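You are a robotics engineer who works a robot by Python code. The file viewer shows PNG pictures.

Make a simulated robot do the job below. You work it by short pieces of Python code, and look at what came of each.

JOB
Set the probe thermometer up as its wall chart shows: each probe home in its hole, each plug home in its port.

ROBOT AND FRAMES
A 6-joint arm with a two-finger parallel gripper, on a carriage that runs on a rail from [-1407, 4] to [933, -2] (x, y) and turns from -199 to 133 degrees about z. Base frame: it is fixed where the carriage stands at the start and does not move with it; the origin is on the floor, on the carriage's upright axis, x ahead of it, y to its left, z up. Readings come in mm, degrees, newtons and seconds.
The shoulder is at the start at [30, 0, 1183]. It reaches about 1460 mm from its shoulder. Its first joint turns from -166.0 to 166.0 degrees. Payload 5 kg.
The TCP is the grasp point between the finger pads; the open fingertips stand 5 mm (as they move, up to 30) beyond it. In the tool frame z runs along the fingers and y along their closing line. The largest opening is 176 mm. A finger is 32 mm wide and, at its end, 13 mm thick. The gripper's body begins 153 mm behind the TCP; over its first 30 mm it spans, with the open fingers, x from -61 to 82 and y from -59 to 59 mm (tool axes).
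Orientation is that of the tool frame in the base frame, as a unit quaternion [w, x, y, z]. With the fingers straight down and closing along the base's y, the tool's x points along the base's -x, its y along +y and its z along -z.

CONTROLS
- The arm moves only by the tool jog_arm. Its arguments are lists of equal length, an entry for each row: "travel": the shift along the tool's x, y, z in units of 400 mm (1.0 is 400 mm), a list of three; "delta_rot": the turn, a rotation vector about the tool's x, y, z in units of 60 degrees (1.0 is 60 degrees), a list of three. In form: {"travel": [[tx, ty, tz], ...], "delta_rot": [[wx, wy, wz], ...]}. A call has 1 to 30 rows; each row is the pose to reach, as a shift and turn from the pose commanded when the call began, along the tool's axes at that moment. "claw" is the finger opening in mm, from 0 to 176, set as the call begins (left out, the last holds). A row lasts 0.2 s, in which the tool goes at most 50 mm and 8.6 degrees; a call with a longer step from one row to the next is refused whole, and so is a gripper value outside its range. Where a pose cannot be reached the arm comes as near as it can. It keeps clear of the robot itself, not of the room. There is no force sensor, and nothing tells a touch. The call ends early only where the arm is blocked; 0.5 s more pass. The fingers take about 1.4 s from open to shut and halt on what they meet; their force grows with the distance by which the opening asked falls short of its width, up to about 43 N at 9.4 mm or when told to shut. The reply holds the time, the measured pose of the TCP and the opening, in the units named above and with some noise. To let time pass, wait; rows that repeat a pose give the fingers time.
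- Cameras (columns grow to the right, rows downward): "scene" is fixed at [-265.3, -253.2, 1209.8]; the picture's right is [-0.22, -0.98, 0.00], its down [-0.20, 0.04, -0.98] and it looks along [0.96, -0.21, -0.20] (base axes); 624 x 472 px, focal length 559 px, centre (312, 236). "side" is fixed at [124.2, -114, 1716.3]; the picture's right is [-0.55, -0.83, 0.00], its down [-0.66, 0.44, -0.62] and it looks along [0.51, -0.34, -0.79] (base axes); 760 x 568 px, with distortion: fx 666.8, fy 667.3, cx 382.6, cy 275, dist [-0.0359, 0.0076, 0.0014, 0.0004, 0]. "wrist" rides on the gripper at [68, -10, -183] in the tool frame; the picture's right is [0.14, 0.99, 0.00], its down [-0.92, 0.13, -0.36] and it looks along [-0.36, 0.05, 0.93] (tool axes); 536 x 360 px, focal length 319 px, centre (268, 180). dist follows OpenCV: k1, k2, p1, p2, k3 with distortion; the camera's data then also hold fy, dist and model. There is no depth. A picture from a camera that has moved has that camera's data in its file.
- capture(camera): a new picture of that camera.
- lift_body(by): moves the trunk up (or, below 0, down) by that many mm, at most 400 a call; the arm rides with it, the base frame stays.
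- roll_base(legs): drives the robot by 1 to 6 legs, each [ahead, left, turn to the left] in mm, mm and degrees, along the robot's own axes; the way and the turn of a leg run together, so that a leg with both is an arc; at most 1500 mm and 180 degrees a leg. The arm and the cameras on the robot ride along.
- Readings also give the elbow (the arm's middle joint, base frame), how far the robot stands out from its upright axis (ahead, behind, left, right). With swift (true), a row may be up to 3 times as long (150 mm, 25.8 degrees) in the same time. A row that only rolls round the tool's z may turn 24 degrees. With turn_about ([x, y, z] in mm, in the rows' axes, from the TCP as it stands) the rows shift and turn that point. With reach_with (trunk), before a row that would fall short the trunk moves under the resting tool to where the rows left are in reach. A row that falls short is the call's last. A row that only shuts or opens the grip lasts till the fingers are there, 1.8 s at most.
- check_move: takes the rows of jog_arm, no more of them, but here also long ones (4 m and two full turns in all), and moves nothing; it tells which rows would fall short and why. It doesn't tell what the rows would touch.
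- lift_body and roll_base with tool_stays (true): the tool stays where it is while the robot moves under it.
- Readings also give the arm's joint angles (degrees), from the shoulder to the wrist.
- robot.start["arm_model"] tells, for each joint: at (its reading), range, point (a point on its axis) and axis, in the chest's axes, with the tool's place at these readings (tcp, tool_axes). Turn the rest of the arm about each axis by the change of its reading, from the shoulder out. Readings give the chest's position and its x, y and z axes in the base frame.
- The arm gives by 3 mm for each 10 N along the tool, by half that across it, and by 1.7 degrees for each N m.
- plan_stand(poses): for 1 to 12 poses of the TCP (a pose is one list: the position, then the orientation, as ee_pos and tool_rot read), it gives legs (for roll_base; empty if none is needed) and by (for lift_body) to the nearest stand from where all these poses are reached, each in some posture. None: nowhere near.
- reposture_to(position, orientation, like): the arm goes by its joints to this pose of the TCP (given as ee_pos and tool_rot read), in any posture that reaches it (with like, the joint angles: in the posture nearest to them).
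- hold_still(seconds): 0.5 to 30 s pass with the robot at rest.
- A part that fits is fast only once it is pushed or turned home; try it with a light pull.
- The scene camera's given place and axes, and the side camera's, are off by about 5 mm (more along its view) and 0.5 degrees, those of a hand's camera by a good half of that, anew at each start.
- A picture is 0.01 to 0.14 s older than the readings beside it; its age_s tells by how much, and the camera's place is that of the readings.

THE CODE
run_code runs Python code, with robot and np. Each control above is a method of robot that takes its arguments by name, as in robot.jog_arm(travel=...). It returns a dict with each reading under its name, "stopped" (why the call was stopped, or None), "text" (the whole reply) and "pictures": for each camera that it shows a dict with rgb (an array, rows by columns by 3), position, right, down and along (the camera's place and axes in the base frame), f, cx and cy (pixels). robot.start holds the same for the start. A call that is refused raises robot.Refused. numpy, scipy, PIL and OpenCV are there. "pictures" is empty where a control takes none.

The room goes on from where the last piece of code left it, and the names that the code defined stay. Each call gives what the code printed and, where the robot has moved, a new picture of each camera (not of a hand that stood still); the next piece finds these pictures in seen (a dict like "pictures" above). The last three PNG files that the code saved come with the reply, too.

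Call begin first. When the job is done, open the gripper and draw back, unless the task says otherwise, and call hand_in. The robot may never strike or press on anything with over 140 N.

Request:
begin()

```text
The code runs in /workdir/runs/start0.
time_s: 0.0
ee_pos: [605.8, -78.5, 1156.0]
tool_rot: [0.0, -0.001, 1.0, 0.0]
gripper_width: 175.9
joint angles: [7.8, 15.9, 0.0, 119.9, 0.0, 44.2, -7.8]
elbow: [247.4, -30.1, 1796.0]
trunk travel left (down, up): [-150.0, 200.0]
robot x, y, heading: [1.6, -0.2, -0.1]
stands out: [1163.0, 1638.0, 336.0, 247.0]
chest position: [0.4, -0.8, 1183.4]
chest axes: [[1.0, 0.0, 0.0], [0.0, 1.0, 0.0], [0.0, 0.0, 1.0]]
at 0 s; pictures: scene, wrist, side
```

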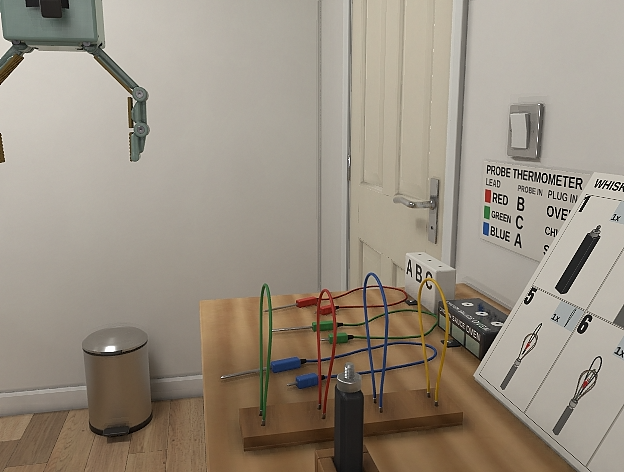

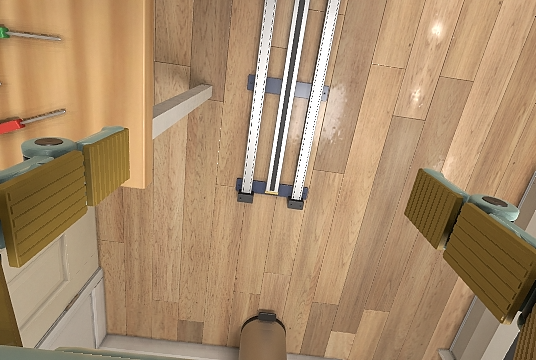

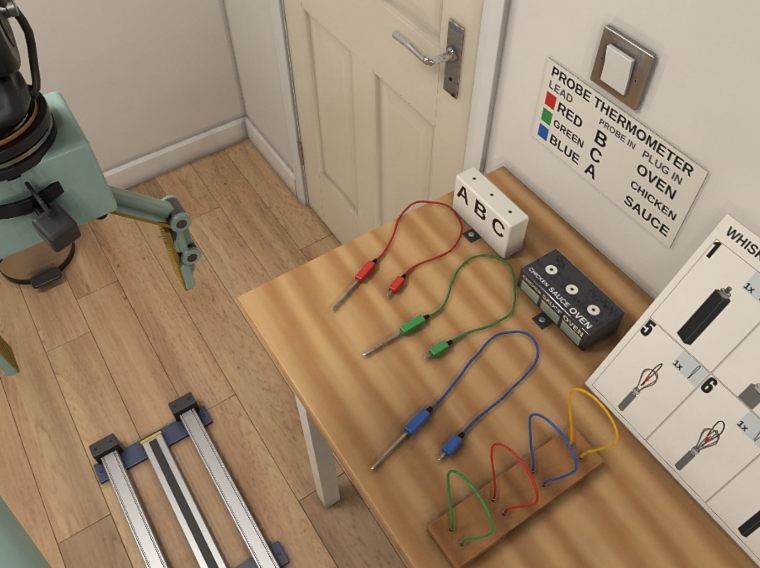

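```python
import json, pprint
from PIL import Image
s=robot.start
for k,v in s.items():
    if k not in('pictures','text'): print(k, v)
for n,p in s['pictures'].items():
    print(n,{k:v for k,v in p.items() if k!='rgb'})
im=Image.fromarray(s['pictures']['side']['rgb'])
im.crop((320,140,660,480)).resize((1360,1360),Image.LANCZOS).save('a.png')
im=Image.fromarray(s['pictures']['scene']['rgb'])
im.crop((200,230,520,430)).resize((1600,1000),Image.LANCZOS).save('b.png')
```

```text
stopped None
time_s 0.0
ee_pos [605.8, -78.5, 1156.0]
tool_rot [0.0, -0.001, 1.0, 0.0]
gripper_width 175.9
joint angles [7.8, 15.9, 0.0, 119.9, 0.0, 44.2, -7.8]
elbow [247.4, -30.1, 1796.0]
trunk travel left (down, up) [-150.0, 200.0]
robot x, y, heading [1.6, -0.2, -0.1]
stands out [1163.0, 1638.0, 336.0, 247.0]
chest position [0.4, -0.8, 1183.4]
chest axes [[1.0, 0.0, 0.0], [0.0, 1.0, 0.0], [0.0, 0.0, 1.0]]
arm_model {'at': [7.77, 15.91, 0.0, 119.93, 0.0, 44.16, -7.78], 'range': [[-164.0, 164.0], [-84.0, 118.0], [0.0, 0.0], [2.0, 147.0], [-164.0, 164.0], [-115.0, 115.0], [-172.0, 172.0]], 'point': [[30.0, 0.0, -178.0], [30.0, 0.0, 0.0], [82.9, -7.2, 187.4], [249.3, -29.9, 612.4], [385.2, -48.5, 535.7], [606.0, -78.6, 306.3], [606.0, -78.6, 236.3]], 'axis': [[0.0, 0.0, -1.0], [0.1353, 0.9908, 0.0], [0.0, 0.0, 0.0], [0.1353, 0.9908, 0.0], [0.6903, -0.0942, -0.7174], [0.1352, 0.9908, 0.0], [-0.0001, 0.0, -1.0]], 'slides': [False, False, False, False, False, False, False], 'tcp': [606.0, -78.6, -26.7], 'tool_axes': [[-1.0, -0.0001, 0.0001], [-0.0001, 1.0, 0.0], [-0.0001, 0.0, -1.0]]}
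scene {'position': array([-265.3, -253.2, 1209.8]), 'right': array([-0.2194, -0.9756,  0.    ]), 'down': array([-0.1986,  0.0447, -0.9791]), 'along': array([ 0.9552, -0.2148, -0.2036]), 'f': 558.7, 'cx': 312.0, 'cy': 236.0, 'age_s': 0.029}
wrist {'position': array([ 537.8,  -88.9, 1339.5]), 'right': array([-1.367e-01,  9.906e-01,  3.000e-04]), 'down': array([0.9235, 0.1274, 0.3617]), 'along': array([ 0.3583,  0.0498, -0.9323]), 'f': 319.3, 'cx': 268.0, 'cy': 180.0, 'age_s': 0.026}
side {'position': array([ 124.2, -114. , 1716.3]), 'right': array([-0.5523, -0.8336,  0.    ]), 'down': array([-0.6569,  0.4353, -0.6156]), 'along': array([ 0.5132, -0.34  , -0.788 ]), 'f': 666.8, 'cx': 382.6, 'cy': 275.0, 'fy': 667.3, 'dist': array([-0.0359,  0.0076,  0.0014,  0.0004,  0.    ]), 'model': 'radial', 'age_s': 0.036}
at 0 s; pictures: a.png, b.png
```

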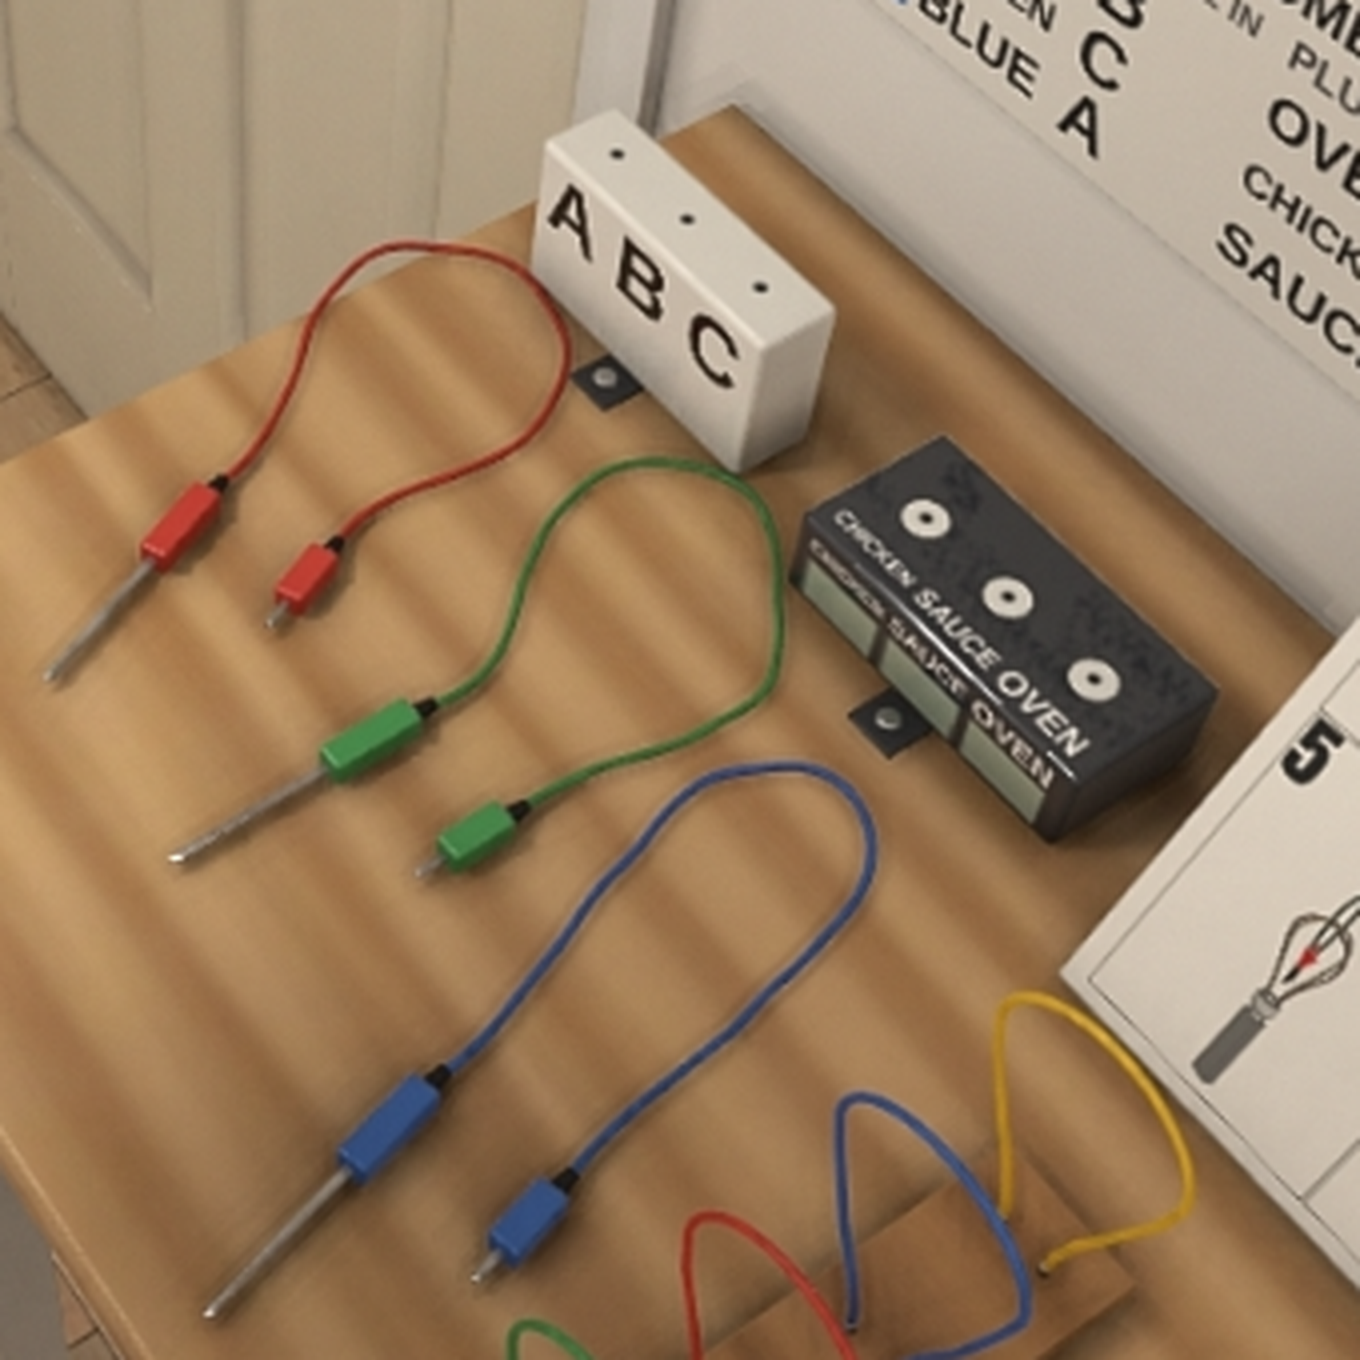

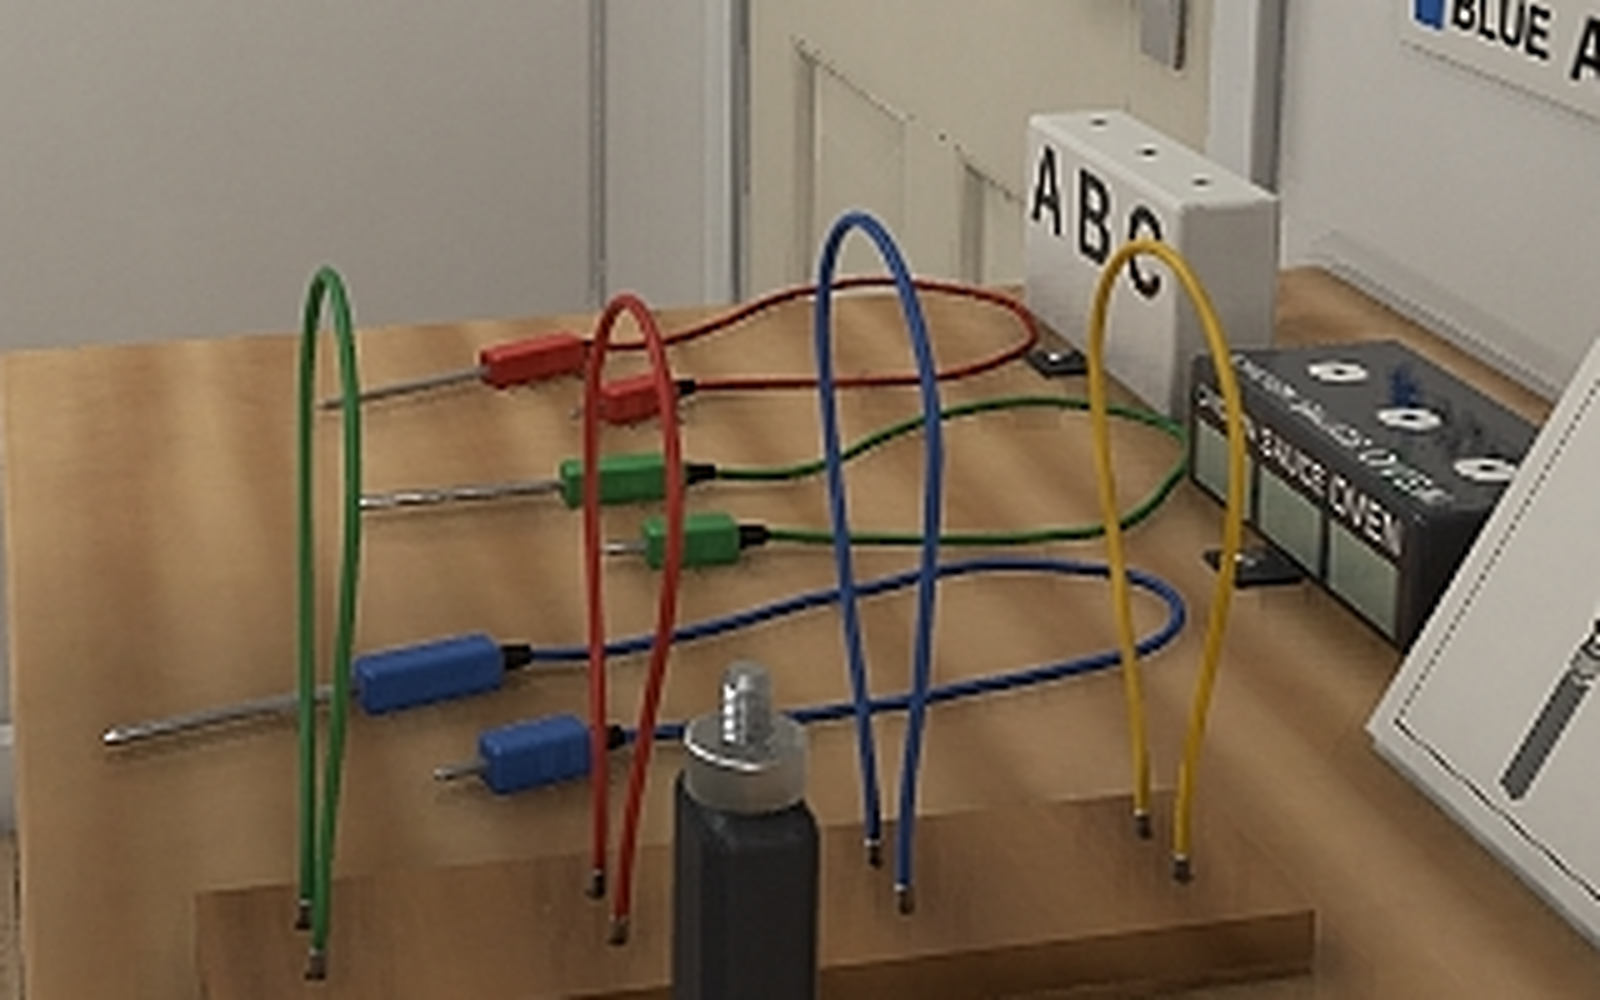

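```python
import cv2
from scipy.spatial.transform import Rotation as Rot
np.set_printoptions(precision=1,suppress=True,linewidth=160)
def ray(p,uv):
    u,v=uv
    if 'dist' in p and p['dist'] is not None:
        K=np.array([[p['f'],0,p['cx']],[0,p.get('fy',p['f']),p['cy']],[0,0,1]])
        x,y=cv2.undistortPoints(np.array([[[u,v]]],float),K,np.array(p['dist'],float))[0,0]
    else:
        x,y=(u-p['cx'])/p['f'],(v-p['cy'])/p['f']
    d=x*np.array(p['right'])+y*np.array(p['down'])+np.array(p['along'])
    return np.array(p['position'],float),d/np.linalg.norm(d)
def proj(p,X):
    d=np.array(X,float)-p['position']
    x,y,z=d@p['right'],d@p['down'],d@p['along']
    x/=z;y/=z
    if 'dist' in p and p['dist'] is not None:
        k1,k2,p1,p2,k3=p['dist'];r2=x*x+y*y;f=1+k1*r2+k2*r2*r2+k3*r2**3
        x,y=x*f+2*p1*x*y+p2*(r2+2*x*x),y*f+p1*(r2+2*y*y)+2*p2*x*y
    return np.array([p['cx']+p['f']*x,p['cy']+p.get('fy',p['f'])*y])
def tri(obs):
    A=np.zeros((3,3));b=np.zeros(3);rs=[]
    for p,uv in obs:
        o,d=ray(p,uv);M=np.eye(3)-np.outer(d,d);A+=M;b+=M@o;rs.append((o,M))
    X=np.linalg.solve(A,b)
    return X,np.array([np.linalg.norm(M@(X-o)) for o,M in rs])
def onz(p,uv,z):
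    o,d=ray(p,uv);return o+d*(z-o[2])/d[2]
S0=robot.start['pictures']['side'];C0=robot.start['pictures']['scene']
sa=lambda x,y:(320+x/4-0.5,140+y/4-0.5)
sb=lambda x,y:(200+x/5-0.5,230+y/5-0.5)
P={'A':((617,154),(1100,122)),'B':((687,219),(1147,152)),'C':((761,287),(1200,182)),
'chick':((926,518),(1337,372)),'sauce':((1008,597),(1408,418)),'oven':((1094,679),(1486,469)),
'redtip':((49,680),(322,406)),'bluetip':((207,1314),(107,738)),'bluepin':((476,1278),(437,775)),
'blueback':((445,1075),(528,655)),'greenback':((435,705),(712,472)),'gplugback':((527,808),(765,535)),'rplugback':((340,542),(694,386)),
'tabcorner':(((239-320)*4,(297-140)*4),(3,353)),'tabc2':((733,104),(1305,266)),'screw':((604,377),(1055,358)),'screw2':((888,718),(1248,560))}
for k,(a,b) in P.items():
    print(k,*tri([(S0,sa(*a)),(C0,sb(*b))]))
Image.fromarray(S0['rgb']).crop((520,40,730,260)).resize((1050,1100),Image.LANCZOS).save('a.png')
```

```text
A [ 703.6 -679.3  957.7] [2.6 2.6]
B [ 659.3 -679.2  957.1] [2. 2.]
C [ 614.  -679.1  957.5] [1.8 1.8]
chick [ 509.2 -678.8  922.2] [1.4 1.4]
sauce [ 463.9 -678.4  922.6] [1.3 1.3]
oven [ 418.9 -678.2  922.9] [1.1 1.1]
redtip [ 652.9 -372.8  885.3] [1.4 1.4]
bluetip [ 409.5 -285.2  886.4] [0.2 0.2]
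bluepin [ 371.5 -364.7  886.2] [0.4 0.4]
blueback [ 436.  -400.4  885.8] [0.8 0.8]
greenback [ 562.6 -488.2  884.9] [1. 1.]
gplugback [ 506.7 -489.4  885.1] [1. 1.]
rplugback [ 647.1 -504.2  884.3] [2.1 2.1]
tabcorner [ 759.3 -266.6  877.9] [1.6 1.6]
tabc2 [ 762.  -801.8  876.6] [0.3 0.3]
screw [ 660.6 -647.4  880.1] [1.4 1.4]
screw2 [ 464.8 -629.2  881.2] [0.8 0.8]
at 0 s; pictures: a.png
```

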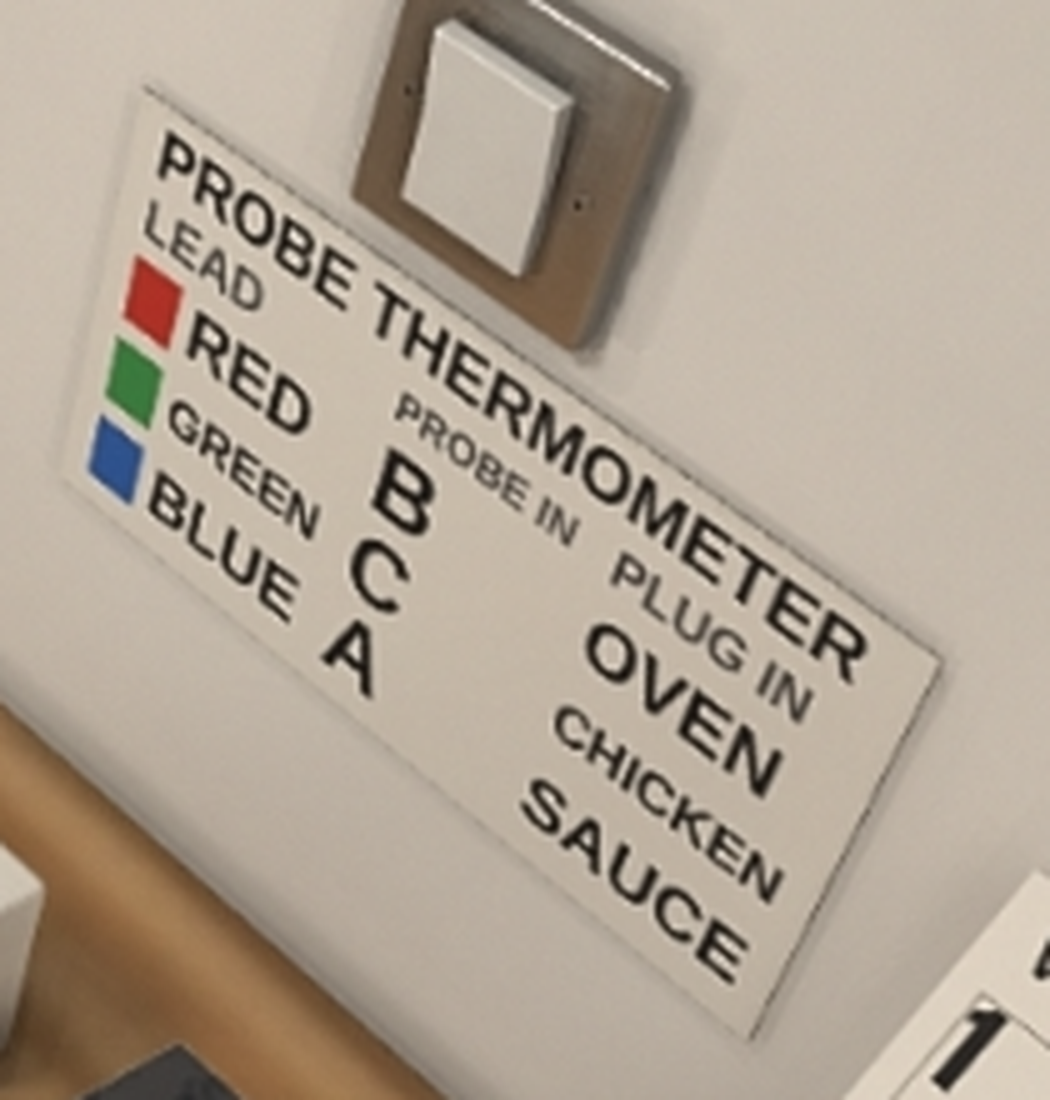

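```python
AM=robot.start['arm_model']
idx=[0,1,3,4,5,6]
def fk(q,allpts=False):
    T=np.eye(4);pts=[]
    for j,i in enumerate(idx):
        a=np.array(AM['axis'][i]);a=a/np.linalg.norm(a);p=np.array(AM['point'][i])
        pts.append((T@np.r_[p,1])[:3])
        R=Rot.from_rotvec(a*np.radians(q[j]-AM['at'][i])).as_matrix()
        M=np.eye(4);M[:3,:3]=R;M[:3,3]=p-R@p;T=T@M
    P=(T@np.r_[AM['tcp'],1])[:3];R=T[:3,:3]@np.array(AM['tool_axes']).T
    return (P,R,pts) if allpts else (P,R)
from scipy.optimize import least_squares
def ik(P,R,chest,q0,yaw=0):
    Rc=Rot.from_euler('z',yaw,degrees=True).as_matrix()
    Pl=Rc.T@(np.array(P)-chest);Rl=Rc.T@R
    def f(q):
        p,r=fk(q);return np.r_[p-Pl,300*Rot.from_matrix(r@Rl.T).as_rotvec()]
    r=least_squares(f,q0,method='lm');return r.x,np.linalg.norm(r.fun)
def toolR(pitch,yaw=0,opt=1):
    # pitch: 0 = fingers down, + = fingers lean to point to -y ; opt1: camera toward -y/up
    R0=np.array([[0,-1,0],[-1,0,0],[0,0,-1]]).T if opt==1 else np.array([[0,1,0],[1,0,0],[0,0,-1]]).T
    return Rot.from_euler('z',yaw,degrees=True).as_matrix()@Rot.from_euler('x',-pitch,degrees=True).as_matrix()@R0
print(toolR(70))
for cx,cz in[(930,1183),(930,1350),(0,1183),(0,1350)]:
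  for j6 in (150,-150):
    print('carriage',cx,cz,j6)
    q=np.array([120 if cx>500 else 40,10,120,0,44,j6],float)
    for P,pit,yaw in [((560,-450,1100),0,0),((680,-460,905),-20,20),((550,-460,905),-20,0),((380,-385,905),-20,15),((560,-550,1050),25,0),((704,-660,1050),70,0),((560,-660,1000),70,0),((419,-660,945),70,0)]:
        q,e=ik(P,toolR(pit,yaw),np.array([cx,0,cz]),q);print('   ',P,pit,q,round(e,1))
print('whisk loop tops')
for a,b in[((452,471),(265,284)),((497,445),(325,289)),((535,414),(371,273)),((575,390),(429,279)),((586,385),(474,376)),((727,214),(594,173)),((617,70),(519,131)),((549,58),(485,160))]:
    print(*tri([(S0,a),(C0,b)]))
```

```text
[[ 0.  -1.   0. ]
 [-0.3  0.  -0.9]
 [ 0.9  0.  -0.3]]
carriage 930 1183 150
    (560, -450, 1100) 0 [131.6  21.  120.6   0.   38.4 138.4] 0.0
    (680, -460, 905) -20 [113.   39.1 125.1 -25.2  33.2 160.2] 0.0
    (550, -460, 905) -20 [125.5  42.7 113.4 -17.4  41.7 159.3] 0.0
    (380, -385, 905) -20 [138.   44.3 108.6 -28.3  40.  140.8] 0.0
    (560, -550, 1050) 25 [134.3  25.4 127.7  64.4  19.1  75.3] 0.0
    (704, -660, 1050) 70 [126.4  42.1 147.9 145.3  78.1  -6.1] 0.0
    (560, -660, 1000) 70 [139.   47.8 135.5 131.8  72.1  -2.6] 0.0
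    (419, -660, 945) 70 [147.3  54.5 120.2 121.   67.2   4.8] 0.0
carriage 930 1183 -150
    (560, -450, 1100) 0 [ 131.6   21.   120.6    0.    38.4 -221.6] 0.0
    (680, -460, 905) -20 [ 113.    39.1  125.1  -25.2   33.2 -199.8] 0.0
    (550, -460, 905) -20 [ 125.5   42.7  113.4  -17.4   41.7 -200.7] 0.0
    (380, -385, 905) -20 [ 138.    44.3  108.6  -28.3   40.  -219.2] 0.0
    (560, -550, 1050) 25 [ 134.3   25.4  127.7   64.4   19.1 -284.7] 0.0
    (704, -660, 1050) 70 [ 126.4   42.1  147.9  145.3   78.1 -366.1] 0.0
    (560, -660, 1000) 70 [ 139.    47.8  135.5  131.8   72.1 -362.6] 0.0
    (419, -660, 945) 70 [ 147.3   54.5  120.2  121.    67.2 -355.2] 0.0
carriage 930 1350 150
    (560, -450, 1100) 0 [131.6  34.3 126.3  -0.   19.5 138.4] 0.0
    (680, -460, 905) -20 [113.   54.9 123.4 -40.1  21.3 176.8] 0.0
    (550, -460, 905) -20 [125.5  56.6 111.8 -23.4  30.1 166.6] 0.0
    (380, -385, 905) -20 [138.   57.6 107.1 -37.5  30.1 152. ] 0.0
    (560, -550, 1050) 25 [134.3  41.  130.7 -60.3 -19.9 197.2] 0.0
    (704, -660, 1050) 70 [126.4  62.9 143.3 -33.9 -91.6 164.8] 0.0
    (560, -660, 1000) 70 [139.1  65.4 129.8 -46.1 -80.3 168.4] 0.0
    (419, -660, 945) 70 [147.3  69.9 113.5 -56.3 -71.8 177. ] 0.0
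carriage 930 1350 -150
    (560, -450, 1100) 0 [ 131.6   34.3  126.3   -0.    19.5 -221.6] 0.0
    (680, -460, 905) -20 [ 113.    54.9  123.4  -40.1   21.3 -183.2] 0.0
    (550, -460, 905) -20 [ 125.5   56.6  111.8  -23.4   30.1 -193.4] 0.0
    (380, -385, 905) -20 [ 138.    57.6  107.1  -37.5   30.1 -208. ] 0.0
    (560, -550, 1050) 25 [ 134.3   41.   130.7  -60.3  -19.9 -162.8] 0.0
    (704, -660, 1050) 70 [ 126.4   62.9  143.3  -33.9  -91.6 -195.2] 0.0
    (560, -660, 1000) 70 [ 139.1   65.4  129.8  -46.1  -80.3 -191.6] 0.0
    (419, -660, 945) 70 [ 147.3   69.9  113.5  -56.3  -71.8 -183. ] 0.0
carriage 0 1183 150
    (560, -450, 1100) 0 [ 40.3  27.2 108.9   0.   43.9 229.7] 0.0
    (680, -460, 905) -20 [ 39.5  52.9  85.3  11.6  59.7 203.1] 0.0
    (550, -460, 905) -20 [ 47.8  46.  103.7  18.4  46.8 207.6] 0.0
    (380, -385, 905) -20 [ 52.5  39.4 124.1  12.9  35.7 190.7] 0.0
    (560, -550, 1050) 25 [ 37.7  30.8 115.5 -49.2  26.2 275.7] 0.0
    (704, -660, 1050) 70 [  27.2   49.3  106.2 -106.6   60.7  334.9] 0.0
    (560, -660, 1000) 70 [  33.2   49.2  122.5 -120.4   65.6  352.4] 0.0
    (419, -660, 945) 70 [  41.7   53.8  135.2 -133.8   76.1  366.9] 0.0
carriage 0 1183 -150
    (560, -450, 1100) 0 [  40.3   27.2  108.9    0.    43.9 -130.3] 0.0
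    (680, -460, 905) -20 [  39.5   52.9   85.3   11.6   59.7 -156.9] 0.0
    (550, -460, 905) -20 [  47.8   46.   103.7   18.4   46.8 -152.4] 0.0
    (380, -385, 905) -20 [  52.5   39.4  124.1   12.9   35.7 -169.3] 0.0
    (560, -550, 1050) 25 [ 37.7  30.8 115.5 -49.2  26.2 -84.3] 0.0
    (704, -660, 1050) 70 [  27.2   49.3  106.2 -106.6   60.7  -25.1] 0.0
    (560, -660, 1000) 70 [  33.2   49.2  122.5 -120.4   65.6   -7.6] 0.0
    (419, -660, 945) 70 [  41.7   53.8  135.2 -133.8   76.1    6.9] 0.0
carriage 0 1350 150
    (560, -450, 1100) 0 [ 40.3  38.5 114.2  -0.   27.3 229.7] 0.0
    (680, -460, 905) -20 [ 39.5  64.2  83.7  13.1  50.2 200.6] 0.0
    (550, -460, 905) -20 [ 47.8  58.8 102.2  22.8  36.3 201.7] 0.0
    (380, -385, 905) -20 [ 52.5  55.  122.5  20.1  22.4 182.6] 0.0
    (560, -550, 1050) 25 [ 37.7  44.  118.3  95.1 -19.6 134.1] 0.0
    (704, -660, 1050) 70 [ 27.2  62.7 103.   68.3 -64.  165.8] 0.0
    (560, -660, 1000) 70 [ 33.2  64.8 117.4  56.1 -71.3 182. ] 0.0
    (419, -660, 945) 70 [ 41.7  71.  127.6  45.  -82.9 193.9] 0.0
carriage 0 1350 -150
    (560, -450, 1100) 0 [  40.3   38.5  114.2   -0.    27.3 -130.3] 0.0
    (680, -460, 905) -20 [  39.5   64.2   83.7   13.1   50.2 -159.4] 0.0
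    (550, -460, 905) -20 [  47.8   58.8  102.2   22.8   36.3 -158.3] 0.0
    (380, -385, 905) -20 [  52.5   55.   122.5   20.1   22.4 -177.4] 0.0
    (560, -550, 1050) 25 [  37.7   44.   118.3   95.1  -19.6 -225.9] 0.0
    (704, -660, 1050) 70 [  27.2   62.7  103.    68.3  -64.  -194.2] 0.0
    (560, -660, 1000) 70 [  33.2   64.8  117.4   56.1  -71.3 -178. ] 0.0
    (419, -660, 945) 70 [  41.7   71.   127.6   45.   -82.9 -166.1] 0.0
whisk loop tops
[ 308.3 -327.2 1036.4] [3.4 3.4]
[ 307.  -391.5 1026.1] [5.3 5.3]
[ 307.7 -444.3 1040.7] [5.4 5.4]
[ 307.4 -511.8 1028.5] [7.8 7.8]
[ 344.3 -604.4  884.4] [1.1 1.1]
[ 348.2 -755.4 1143. ] [1.8 1.8]
[ 583.2 -795.5 1190.4] [2.2 2.2]
[ 711.5 -808.1 1132.7] [3.9 3.9]
at 0 s; pictures: none, as the robot has not moved
```

```python
def q2R(q): return Rot.from_quat([q[1],q[2],q[3],q[0]]).as_matrix()
def R2q(R):
    x,y,z,w=Rot.from_matrix(R).as_quat();return [w,x,y,z]
r=robot.roll_base(legs=[[920,0,0]])
print(r['text'])
for i in range(4):
    r=robot.hold_still(seconds=0.5);print(r['ee_pos'],r['tool_rot'],r['chest position'],r['joint angles'])
r=robot.capture(camera='wrist');print(r['text']);print({k:v for k,v in r['pictures']['wrist'].items() if k!='rgb'})
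```

```text
time_s: 5.2
ee_pos: [1533.6, -84.9, 1155.9]
tool_rot: [0.0, 0.003, 1.0, -0.001]
gripper_width: 175.9
joint angles: [7.8, 15.9, 0.0, 119.9, 0.0, 44.2, -7.8]
elbow: [1178.0, -32.4, 1797.0]
trunk travel left (down, up): [-150.0, 200.0]
robot x, y, heading: [931.3, -2.3, -0.4]
stands out: [668.0, 2567.0, 335.0, 247.0]
chest position: [929.1, -2.3, 1183.5]
chest axes: [[1.0, -0.0068, 0.0001], [0.0068, 1.0, 0.0002], [-0.0001, -0.0002, 1.0]]
[1534.0, -84.7, 1155.9] [0.0, 0.003, 1.0, -0.001] [929.6, -2.1, 1183.5] [7.8, 15.9, 0.0, 119.9, 0.0, 44.2, -7.8]
[1534.1, -84.6, 1155.9] [0.0, 0.003, 1.0, -0.001] [929.6, -2.1, 1183.5] [7.8, 15.9, 0.0, 119.9, 0.0, 44.2, -7.8]
[1534.1, -84.6, 1155.9] [0.0, 0.003, 1.0, -0.001] [929.6, -2.1, 1183.5] [7.8, 15.9, 0.0, 119.9, 0.0, 44.2, -7.8]
[1534.1, -84.6, 1155.9] [0.0, 0.003, 1.0, -0.001] [929.6, -2.1, 1183.5] [7.8, 15.9, 0.0, 119.9, 0.0, 44.2, -7.8]
taken
{'position': array([1467.9,  -94.4, 1338.7]), 'right': array([-0.1,  1. ,  0. ]), 'down': array([0.9, 0.1, 0.4]), 'along': array([ 0.4,  0. , -0.9]), 'f': 319.3, 'cx': 268.0, 'cy': 180.0, 'age_s': 0.031}
at 7 s; pictures: scene, wrist, side
```

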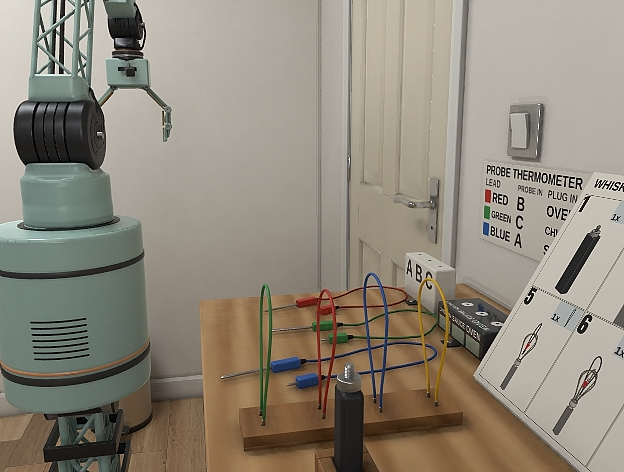

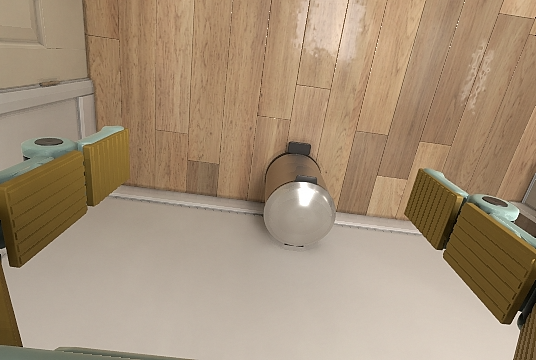

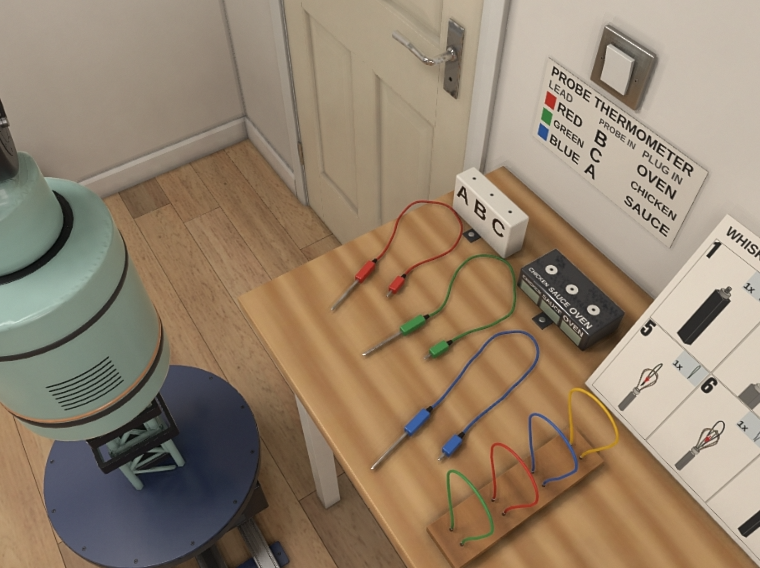

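```python
np.set_printoptions(precision=2,suppress=True,linewidth=160)
class St: pass
st=St(); st.P=np.array(r['ee_pos']); st.R=q2R(r['tool_rot']); st.last=r
def rows_for(poses):
    tr=[(st.R.T@(np.array(P)-st.P)/400).tolist() for P,R in poses]
    dr=[(Rot.from_matrix(st.R.T@R).as_rotvec()/np.radians(60)).tolist() for P,R in poses]
    return tr,dr
def interp(P0,R0,P1,R1,step=30,astep=6,ease=True):
    rv=Rot.from_matrix(R0.T@R1).as_rotvec()
    n=int(max(1,np.ceil(np.linalg.norm(np.array(P1)-P0)/step),np.ceil(np.degrees(np.linalg.norm(rv))/astep)))
    return [(P0+(np.array(P1)-P0)*k/n,R0@Rot.from_rotvec(rv*k/n).as_matrix()) for k in range(1,n+1)]
def run(poses,claw=None,verbose=True):
    while poses:
        ch,poses=poses[:24],poses[24:]
        tr,dr=rows_for(ch)
        kw=dict(travel=tr,delta_rot=dr)
        if claw is not None: kw['claw']=claw
        r=robot.jog_arm(**kw); st.last=r
        st.P,st.R=np.array(ch[-1][0],float),ch[-1][1]
        e=np.array(r['ee_pos'])-st.P; a=np.degrees(Rot.from_matrix(q2R(r['tool_rot'])@st.R.T).as_rotvec())
        if r['stopped'] or np.linalg.norm(e)>12:
            print('STOPPED',r['text'],e,a); st.P=np.array(r['ee_pos']);st.R=q2R(r['tool_rot']); raise RuntimeError('stopped')
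    if verbose: print('at',np.array(r['ee_pos']),'err',e,a,'w',r['gripper_width'],'q',r['joint angles'],'t',r['time_s'])
    return r
def goto(P,R=None,claw=None,step=30,astep=6,verbose=True):
    return run(interp(st.P,st.R,np.array(P,float),st.R if R is None else R,step,astep),claw,verbose)
def path(wps,step=30,astep=6):
    out=[];P,R=st.P,st.R
    for P1,R1 in wps:
        out+=interp(P,R,np.array(P1,float),R1,step,astep);P,R=np.array(P1,float),R1
    return out
def grip(w,n=1):
    return run([(st.P,st.R)]*n,claw=w)
def check(wps):
    tr,dr=rows_for(wps);print(robot.check_move(travel=tr,delta_rot=dr)['text'])
Rz=lambda a:Rot.from_euler('z',a,degrees=True).as_matrix()
c=np.array([930,-2,0]);R0=st.R.copy();P0=st.P.copy()
wps=[]
for a in (30,60,90,120):
    wps.append((c+Rz(-a)@((P0-c)*[.9,.9,1]),Rz(-a)@R0))
print([w[0] for w in wps])
r=run(path(wps,40,7),claw=45)
print(r['pictures'].keys())
```

```text
Traceback (most recent call last):
  File "code5", line 4, in <module>
    st=St(); st.P=np.array(r['ee_pos']); st.R=q2R(r['tool_rot']); st.last=r
                           ~^^^^^^^^^^
KeyError: 'ee_pos'
at 7 s; pictures: none, as the robot has not moved
```

```python
r=robot.hold_still(seconds=0.5)
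st=St(); st.P=np.array(r['ee_pos']); st.R=q2R(r['tool_rot']); st.last=r
def rows_for(poses):
    tr=[(st.R.T@(np.array(P)-st.P)/400).tolist() for P,R in poses]
    dr=[(Rot.from_matrix(st.R.T@R).as_rotvec()/np.radians(60)).tolist() for P,R in poses]
    return tr,dr
def interp(P0,R0,P1,R1,step=30,astep=6,ease=True):
    rv=Rot.from_matrix(R0.T@R1).as_rotvec()
    n=int(max(1,np.ceil(np.linalg.norm(np.array(P1)-P0)/step),np.ceil(np.degrees(np.linalg.norm(rv))/astep)))
    return [(P0+(np.array(P1)-P0)*k/n,R0@Rot.from_rotvec(rv*k/n).as_matrix()) for k in range(1,n+1)]
def run(poses,claw=None,verbose=True):
    while poses:
        ch,poses=poses[:24],poses[24:]
        tr,dr=rows_for(ch)
        kw=dict(travel=tr,delta_rot=dr)
        if claw is not None: kw['claw']=claw
        r=robot.jog_arm(**kw); st.last=r
        st.P,st.R=np.array(ch[-1][0],float),ch[-1][1]
        e=np.array(r['ee_pos'])-st.P; a=np.degrees(Rot.from_matrix(q2R(r['tool_rot'])@st.R.T).as_rotvec())
        if r['stopped'] or np.linalg.norm(e)>12:
            print('STOPPED',r['text'],e,a); st.P=np.array(r['ee_pos']);st.R=q2R(r['tool_rot']); raise RuntimeError('stopped')
    if verbose: print('at',np.array(r['ee_pos']),'err',e,a,'w',r['gripper_width'],'q',r['joint angles'],'t',r['time_s'])
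    return r
def goto(P,R=None,claw=None,step=30,astep=6,verbose=True):
    return run(interp(st.P,st.R,np.array(P,float),st.R if R is None else R,step,astep),claw,verbose)
def path(wps,step=30,astep=6):
    out=[];P,R=st.P,st.R
    for P1,R1 in wps:
        out+=interp(P,R,np.array(P1,float),R1,step,astep);P,R=np.array(P1,float),R1
    return out
def grip(w,n=1):
    return run([(st.P,st.R)]*n,claw=w)
def check(wps):
    tr,dr=rows_for(wps);print(robot.check_move(travel=tr,delta_rot=dr)['text'])
Rz=lambda a:Rot.from_euler('z',a,degrees=True).as_matrix()
c=np.array([930,-2,0]);R0=st.R.copy();P0=st.P.copy()
wps=[]
for a in (30,60,90,120):
    wps.append((c+Rz(-a)@((P0-c)*[.9,.9,1]),Rz(-a)@R0))
print([w[0] for w in wps])
r=run(path(wps,40,7),claw=45)
print(r['pictures'].keys())
```

```text
[array([1363.68, -338.23, 1155.9 ]), array([1137.46, -510.02, 1155.9 ]), array([ 855.66, -545.69, 1155.9 ]), array([ 593.77, -435.68, 1155.9 ])]
at [ 593.2 -434.7 1154.8] err [-0.57  0.98 -1.1 ] [-0.33 -0.78 -0.07] w 45.3 q [130.3, 15.1, 0.0, 121.5, 0.9, 43.6, -11.0] t 15.2
dict_keys([])
at 15 s; pictures: scene, wrist, side
```

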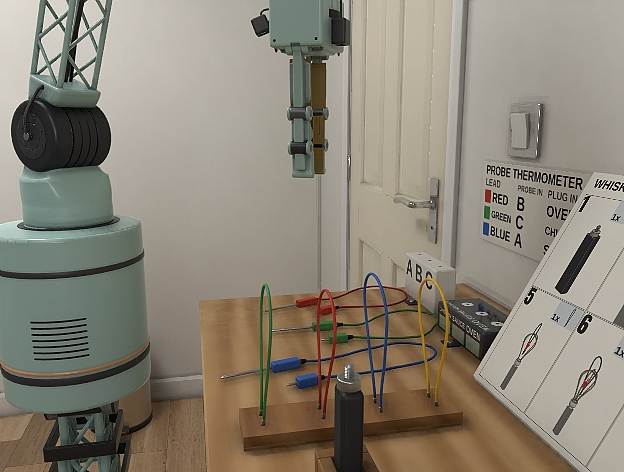

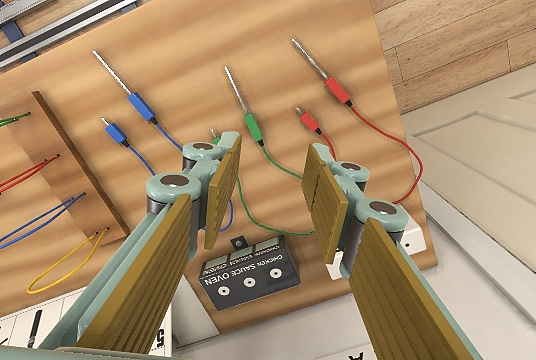

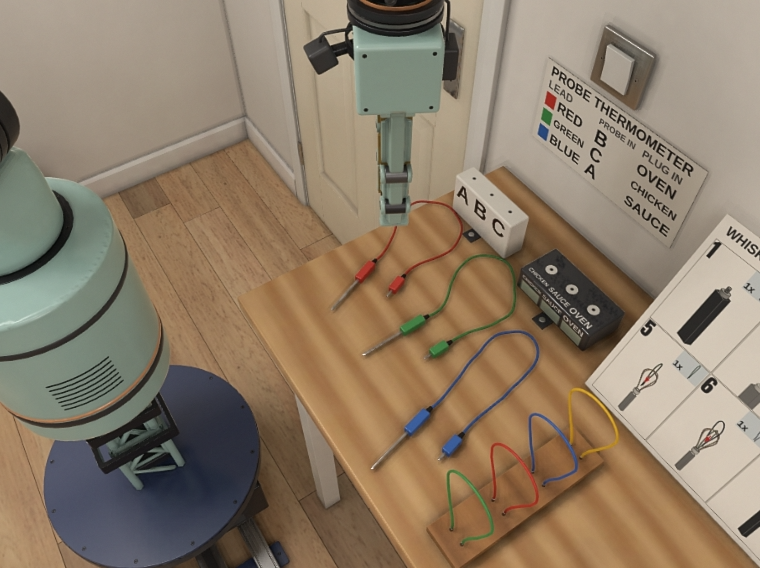

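```python
def sync():
    r=st.last; st.P=np.array(r['ee_pos']); st.R=q2R(r['tool_rot'])
def settle(P,R=None,claw=None,step=30,astep=6,n=2,verbose=True,tol=0.25):
    P=np.array(P,float);R=st.R.copy() if R is None else R
    r=goto(P,R,claw,step,astep,verbose=False)
    for i in range(n):
        e=np.linalg.norm(np.array(r['ee_pos'])-P);a=np.degrees(np.linalg.norm(Rot.from_matrix(q2R(r['tool_rot'])@R.T).as_rotvec()))
        if e<tol and a<0.15: break
        sync(); r=goto(P,R,verbose=False)
    if verbose: print('at',r['ee_pos'],'err',np.array(r['ee_pos'])-P,np.degrees(Rot.from_matrix(q2R(r['tool_rot'])@R.T).as_rotvec()),'w',r['gripper_width'],'q',r['joint angles'],'t',r['time_s'])
    return r
def cap(cam='wrist',n=1):
    ps=[robot.capture(camera=cam)['pictures'][cam] for i in range(n)]
    p=dict(ps[-1]);p['rgb']=np.mean([q['rgb'].astype(float) for q in ps],0).round().astype(np.uint8)
    p['f32']=np.mean([q['rgb'].astype(np.float32) for q in ps],0)
    for k in('position','right','down','along'): p[k]=np.mean([q[k] for q in ps],0)
    p['tcp']=np.array(st.last['ee_pos']);p['R']=q2R(st.last['tool_rot'])
    return p
T2=lambda pitch,yaw=0:toolR(pitch,yaw,2)
W=[]
sync()
for P,R in [((560,-480,1080),T2(0)),((640,-480,1020),T2(0,15)),((480,-460,1050),T2(0,-10)),((560,-650,1080),T2(5))]:
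    settle(P,R,claw=110);robot.hold_still(seconds=0.5);W.append(cap('wrist',3))
def mont(ps,name,scale=1.5,cols=2):
    ims=[cv2.resize(p['rgb'],None,fx=scale,fy=scale,interpolation=cv2.INTER_CUBIC) for p in ps]
    while len(ims)%cols: ims.append(ims[0]*0)
    Image.fromarray(np.vstack([np.hstack(ims[i:i+cols]) for i in range(0,len(ims),cols)])).save(name)
mont(W,'a.png')
for p in W: print(p['R'].T@(p['position']-p['tcp']), (p['R'].T@np.array([p['right'],p['down'],p['along']]).T).round(4).tolist())
```

```text
at [558.4, -481.1, 1079.1] err [-1.6 -1.1 -0.9] [-0.16  0.32 -0.08] w 110.4 q [129.5, 23.8, 0.0, 119.1, -0.1, 37.0, -39.8] t 18.3
at [640.0, -478.6, 1020.0] err [0.  1.4 0. ] [ 0.25 -0.05 -0.37] w 110.4 q [123.4, 25.3, 0.0, 127.4, -0.1, 27.5, -48.3] t 21.2
at [480.0, -460.0, 1051.4] err [0.  0.  1.4] [0.34 0.13 0.34] w 110.4 q [135.9, 28.1, 0.0, 115.3, -0.4, 36.7, -36.2] t 24.6
at [560.5, -649.5, 1081.0] err [0.5 0.5 1. ] [-0.02 -0.17 -0.07] w 110.4 q [122.5, 31.1, 0.0, 104.2, 4.5, 40.6, -36.2] t 27.9
[  67.47   -8.93 -183.84] [[0.1405, -0.9238, -0.3563], [0.9901, 0.1301, 0.0533], [-0.0029, -0.3601, 0.9329]]
[  66.18   -8.4  -184.65] [[0.1391, -0.9234, -0.3578], [0.9904, 0.1304, 0.0485], [0.0018, -0.3611, 0.9326]]
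[  68.38   -9.33 -182.5 ] [[0.1367, -0.9223, -0.3617], [0.9906, 0.1272, 0.0502], [-0.0002, -0.3651, 0.931]]
[  65.89   -8.99 -183.3 ] [[0.1407, -0.9233, -0.3572], [0.9901, 0.1304, 0.0525], [-0.0018, -0.3611, 0.9325]]
at 28 s; pictures: scene, wrist, side, a.png
```

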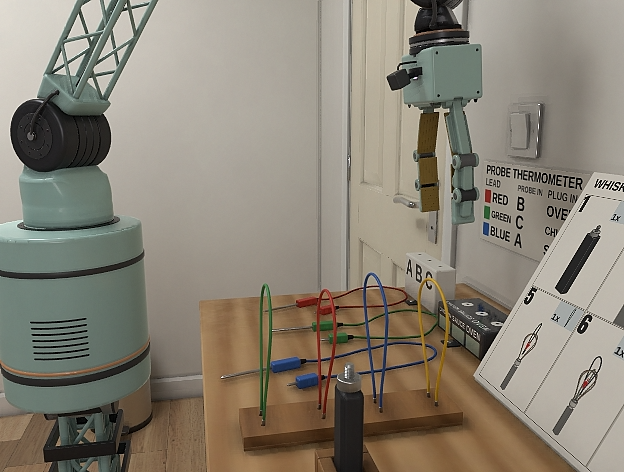

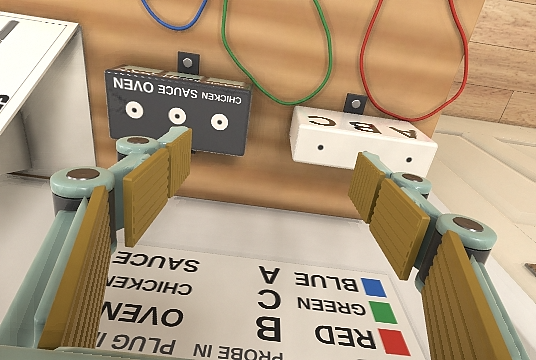

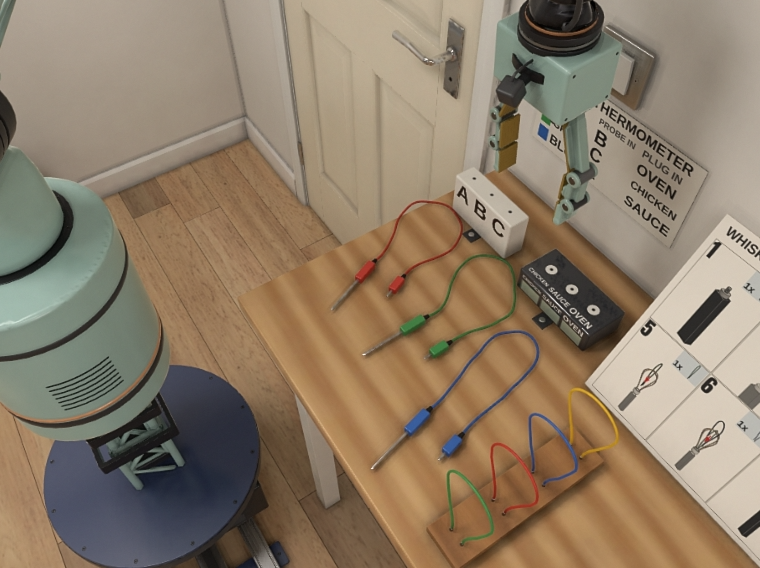

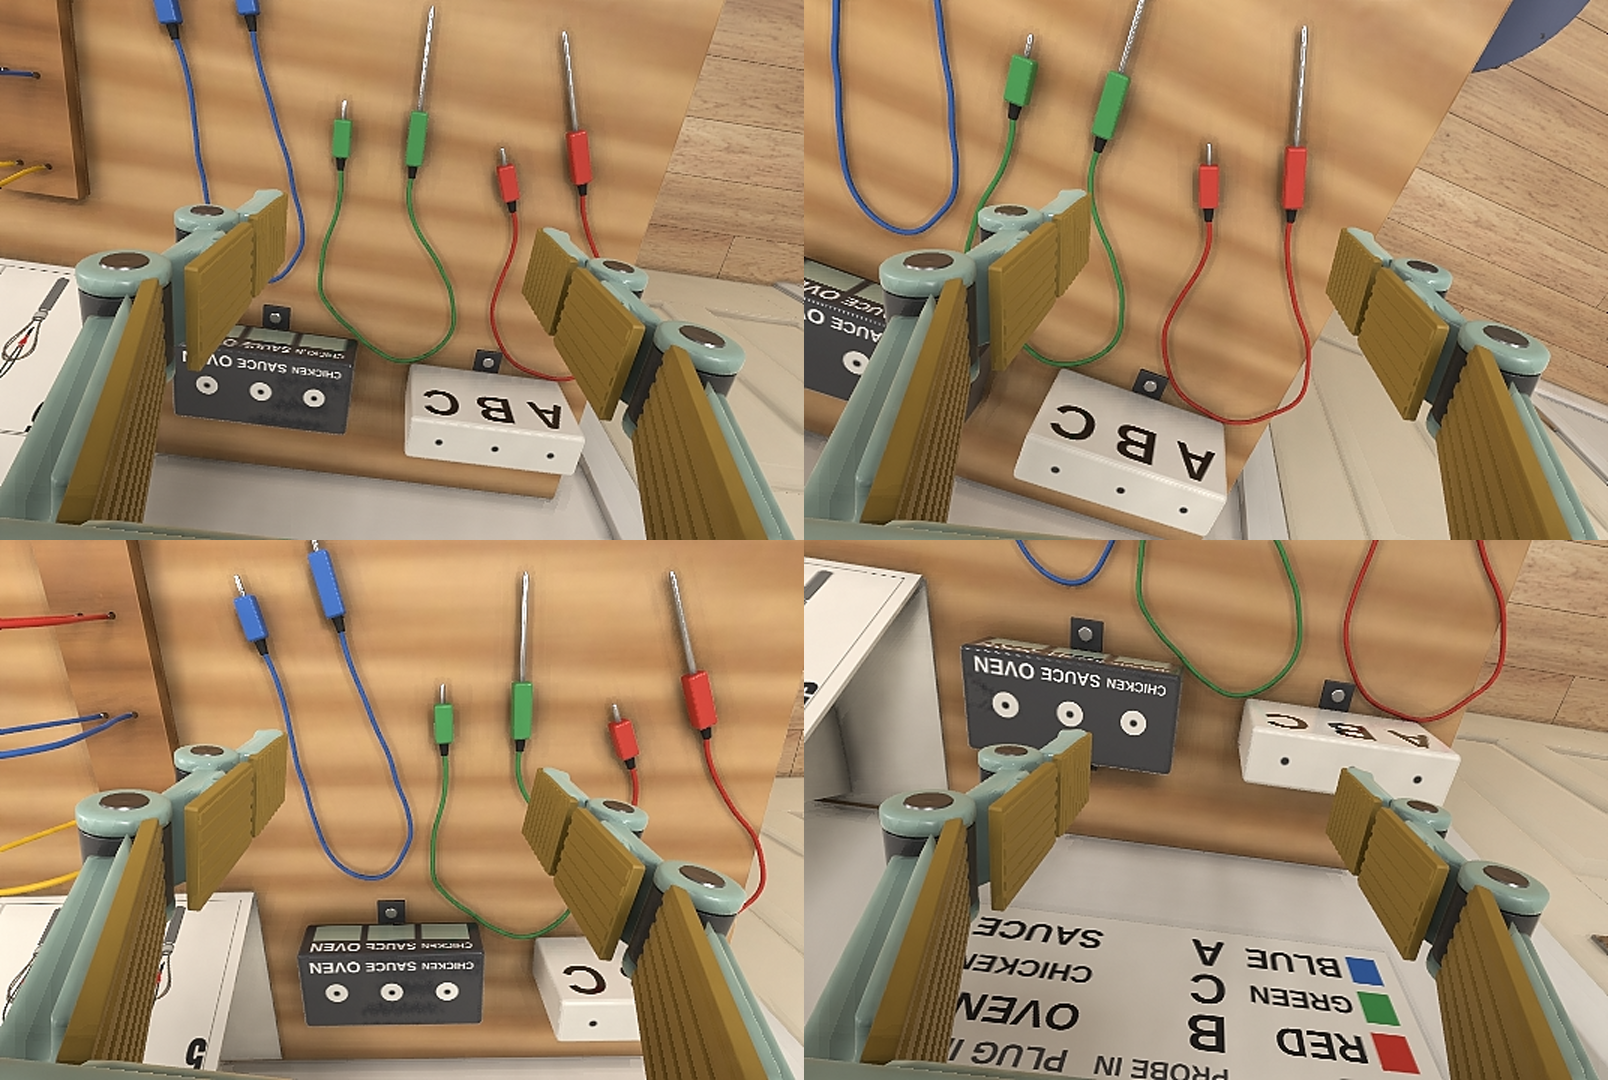

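```python
def wait(s=0.5):
    st.last=robot.hold_still(seconds=s);return st.last
def show(r): print(r['time_s'],r['ee_pos'],r['tool_rot'],r['joint angles'],r['chest position'])
for i in range(3): show(wait())
print(st.P)
r=goto(st.P+[0,10,0]);show(r)
for i in range(5): show(wait())
r=goto(st.P+[0,1,0]);show(r)
for i in range(3): show(wait())
r=goto(st.P+[0,0,0]);show(r)
for i in range(3): show(wait())
r=goto(st.P+[0,-1,0]);show(r)
for i in range(3): show(wait())
```

```text
28.9 [560.4, -649.5, 1080.9] [0.033, 0.707, 0.706, -0.03] [122.5, 31.1, 0.0, 104.2, 4.6, 40.6, -36.2] [928.8, -2.0, 1181.4]
29.4 [560.4, -649.5, 1081.0] [0.033, 0.707, 0.706, -0.03] [122.5, 31.1, 0.0, 104.2, 4.5, 40.6, -36.2] [928.8, -2.0, 1181.4]
29.9 [560.4, -649.5, 1081.0] [0.033, 0.707, 0.706, -0.03] [122.5, 31.1, 0.0, 104.2, 4.5, 40.6, -36.2] [928.8, -2.0, 1181.4]
[ 560. -650. 1080.]
at [ 560.3 -640.3 1081.4] err [ 0.3 -0.3  1.4] [-0.35 -0.17 -0.07] w 110.4 q [123.0, 30.4, 0.0, 105.6, 4.8, 39.8, -37.0] t 30.5
30.5 [560.3, -640.3, 1081.4] [0.034, 0.707, 0.706, -0.032] [123.0, 30.4, 0.0, 105.6, 4.8, 39.8, -37.0] [928.8, -2.1, 1181.4]
31.0 [560.2, -640.5, 1081.5] [0.034, 0.707, 0.706, -0.029] [122.9, 30.5, 0.0, 105.4, 4.7, 40.1, -36.8] [928.8, -2.0, 1181.4]
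31.5 [560.2, -640.6, 1081.5] [0.033, 0.707, 0.706, -0.03] [122.9, 30.5, 0.0, 105.4, 4.6, 40.1, -36.8] [928.8, -2.0, 1181.4]
32.0 [560.2, -640.6, 1081.5] [0.033, 0.707, 0.706, -0.03] [122.9, 30.5, 0.0, 105.4, 4.7, 40.1, -36.8] [928.8, -2.0, 1181.4]
32.5 [560.2, -640.6, 1081.5] [0.033, 0.707, 0.706, -0.03] [122.9, 30.5, 0.0, 105.4, 4.7, 40.1, -36.8] [928.8, -2.0, 1181.4]
33.1 [560.2, -640.6, 1081.5] [0.033, 0.707, 0.706, -0.03] [122.9, 30.5, 0.0, 105.4, 4.7, 40.1, -36.8] [928.8, -2.0, 1181.4]
at [ 561.8 -639.3 1081.6] err [ 1.8 -0.3  1.6] [-0.11 -0.25 -0.07] w 110.4 q [123.0, 30.4, 0.0, 105.6, 4.7, 40.0, -36.9] t 33.5
33.5 [561.8, -639.3, 1081.6] [0.033, 0.707, 0.706, -0.03] [123.0, 30.4, 0.0, 105.6, 4.7, 40.0, -36.9] [928.8, -1.9, 1181.4]
34.0 [561.7, -639.4, 1081.6] [0.033, 0.707, 0.706, -0.03] [123.0, 30.4, 0.0, 105.5, 4.7, 40.0, -36.8] [928.8, -2.0, 1181.4]
34.5 [561.7, -639.4, 1081.6] [0.033, 0.707, 0.706, -0.03] [123.0, 30.4, 0.0, 105.5, 4.7, 40.0, -36.8] [928.8, -2.0, 1181.4]
35.0 [561.7, -639.4, 1081.6] [0.033, 0.707, 0.706, -0.03] [123.0, 30.4, 0.0, 105.5, 4.7, 40.0, -36.8] [928.8, -2.0, 1181.4]
at [ 561.7 -639.4 1081.6] err [ 1.7 -0.4  1.6] [-0.11 -0.25 -0.07] w 110.4 q [123.0, 30.4, 0.0, 105.5, 4.7, 40.0, -36.8] t 35.3
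35.3 [561.7, -639.4, 1081.6] [0.033, 0.707, 0.706, -0.03] [123.0, 30.4, 0.0, 105.5, 4.7, 40.0, -36.8] [928.8, -2.0, 1181.4]
35.8 [561.7, -639.4, 1081.6] [0.033, 0.707, 0.706, -0.03] [123.0, 30.4, 0.0, 105.5, 4.7, 40.0, -36.8] [928.8, -2.0, 1181.4]
36.3 [561.7, -639.4, 1081.6] [0.033, 0.707, 0.706, -0.03] [123.0, 30.4, 0.0, 105.5, 4.7, 40.0, -36.8] [928.8, -2.0, 1181.4]
36.8 [561.7, -639.4, 1081.6] [0.033, 0.707, 0.706, -0.03] [123.0, 30.4, 0.0, 105.5, 4.7, 40.0, -36.8] [928.8, -2.0, 1181.4]
at [ 560.7 -640.6 1082.3] err [ 0.7 -0.6  2.3] [-0.11 -0.41 -0.06] w 110.4 q [122.9, 30.5, 0.0, 105.4, 4.6, 40.1, -36.8] t 37.3
37.3 [560.7, -640.6, 1082.3] [0.034, 0.707, 0.706, -0.029] [122.9, 30.5, 0.0, 105.4, 4.6, 40.1, -36.8] [928.8, -1.9, 1181.4]
37.8 [560.7, -640.8, 1082.2] [0.033, 0.707, 0.706, -0.03] [122.9, 30.5, 0.0, 105.3, 4.6, 40.1, -36.8] [928.8, -2.0, 1181.4]
38.3 [560.7, -640.8, 1082.3] [0.033, 0.707, 0.706, -0.03] [122.9, 30.5, 0.0, 105.4, 4.6, 40.1, -36.8] [928.8, -2.0, 1181.4]
38.8 [560.7, -640.8, 1082.3] [0.033, 0.707, 0.706, -0.03] [122.9, 30.5, 0.0, 105.4, 4.6, 40.1, -36.8] [928.8, -2.0, 1181.4]
at 39 s; pictures: scene, wrist, side
```

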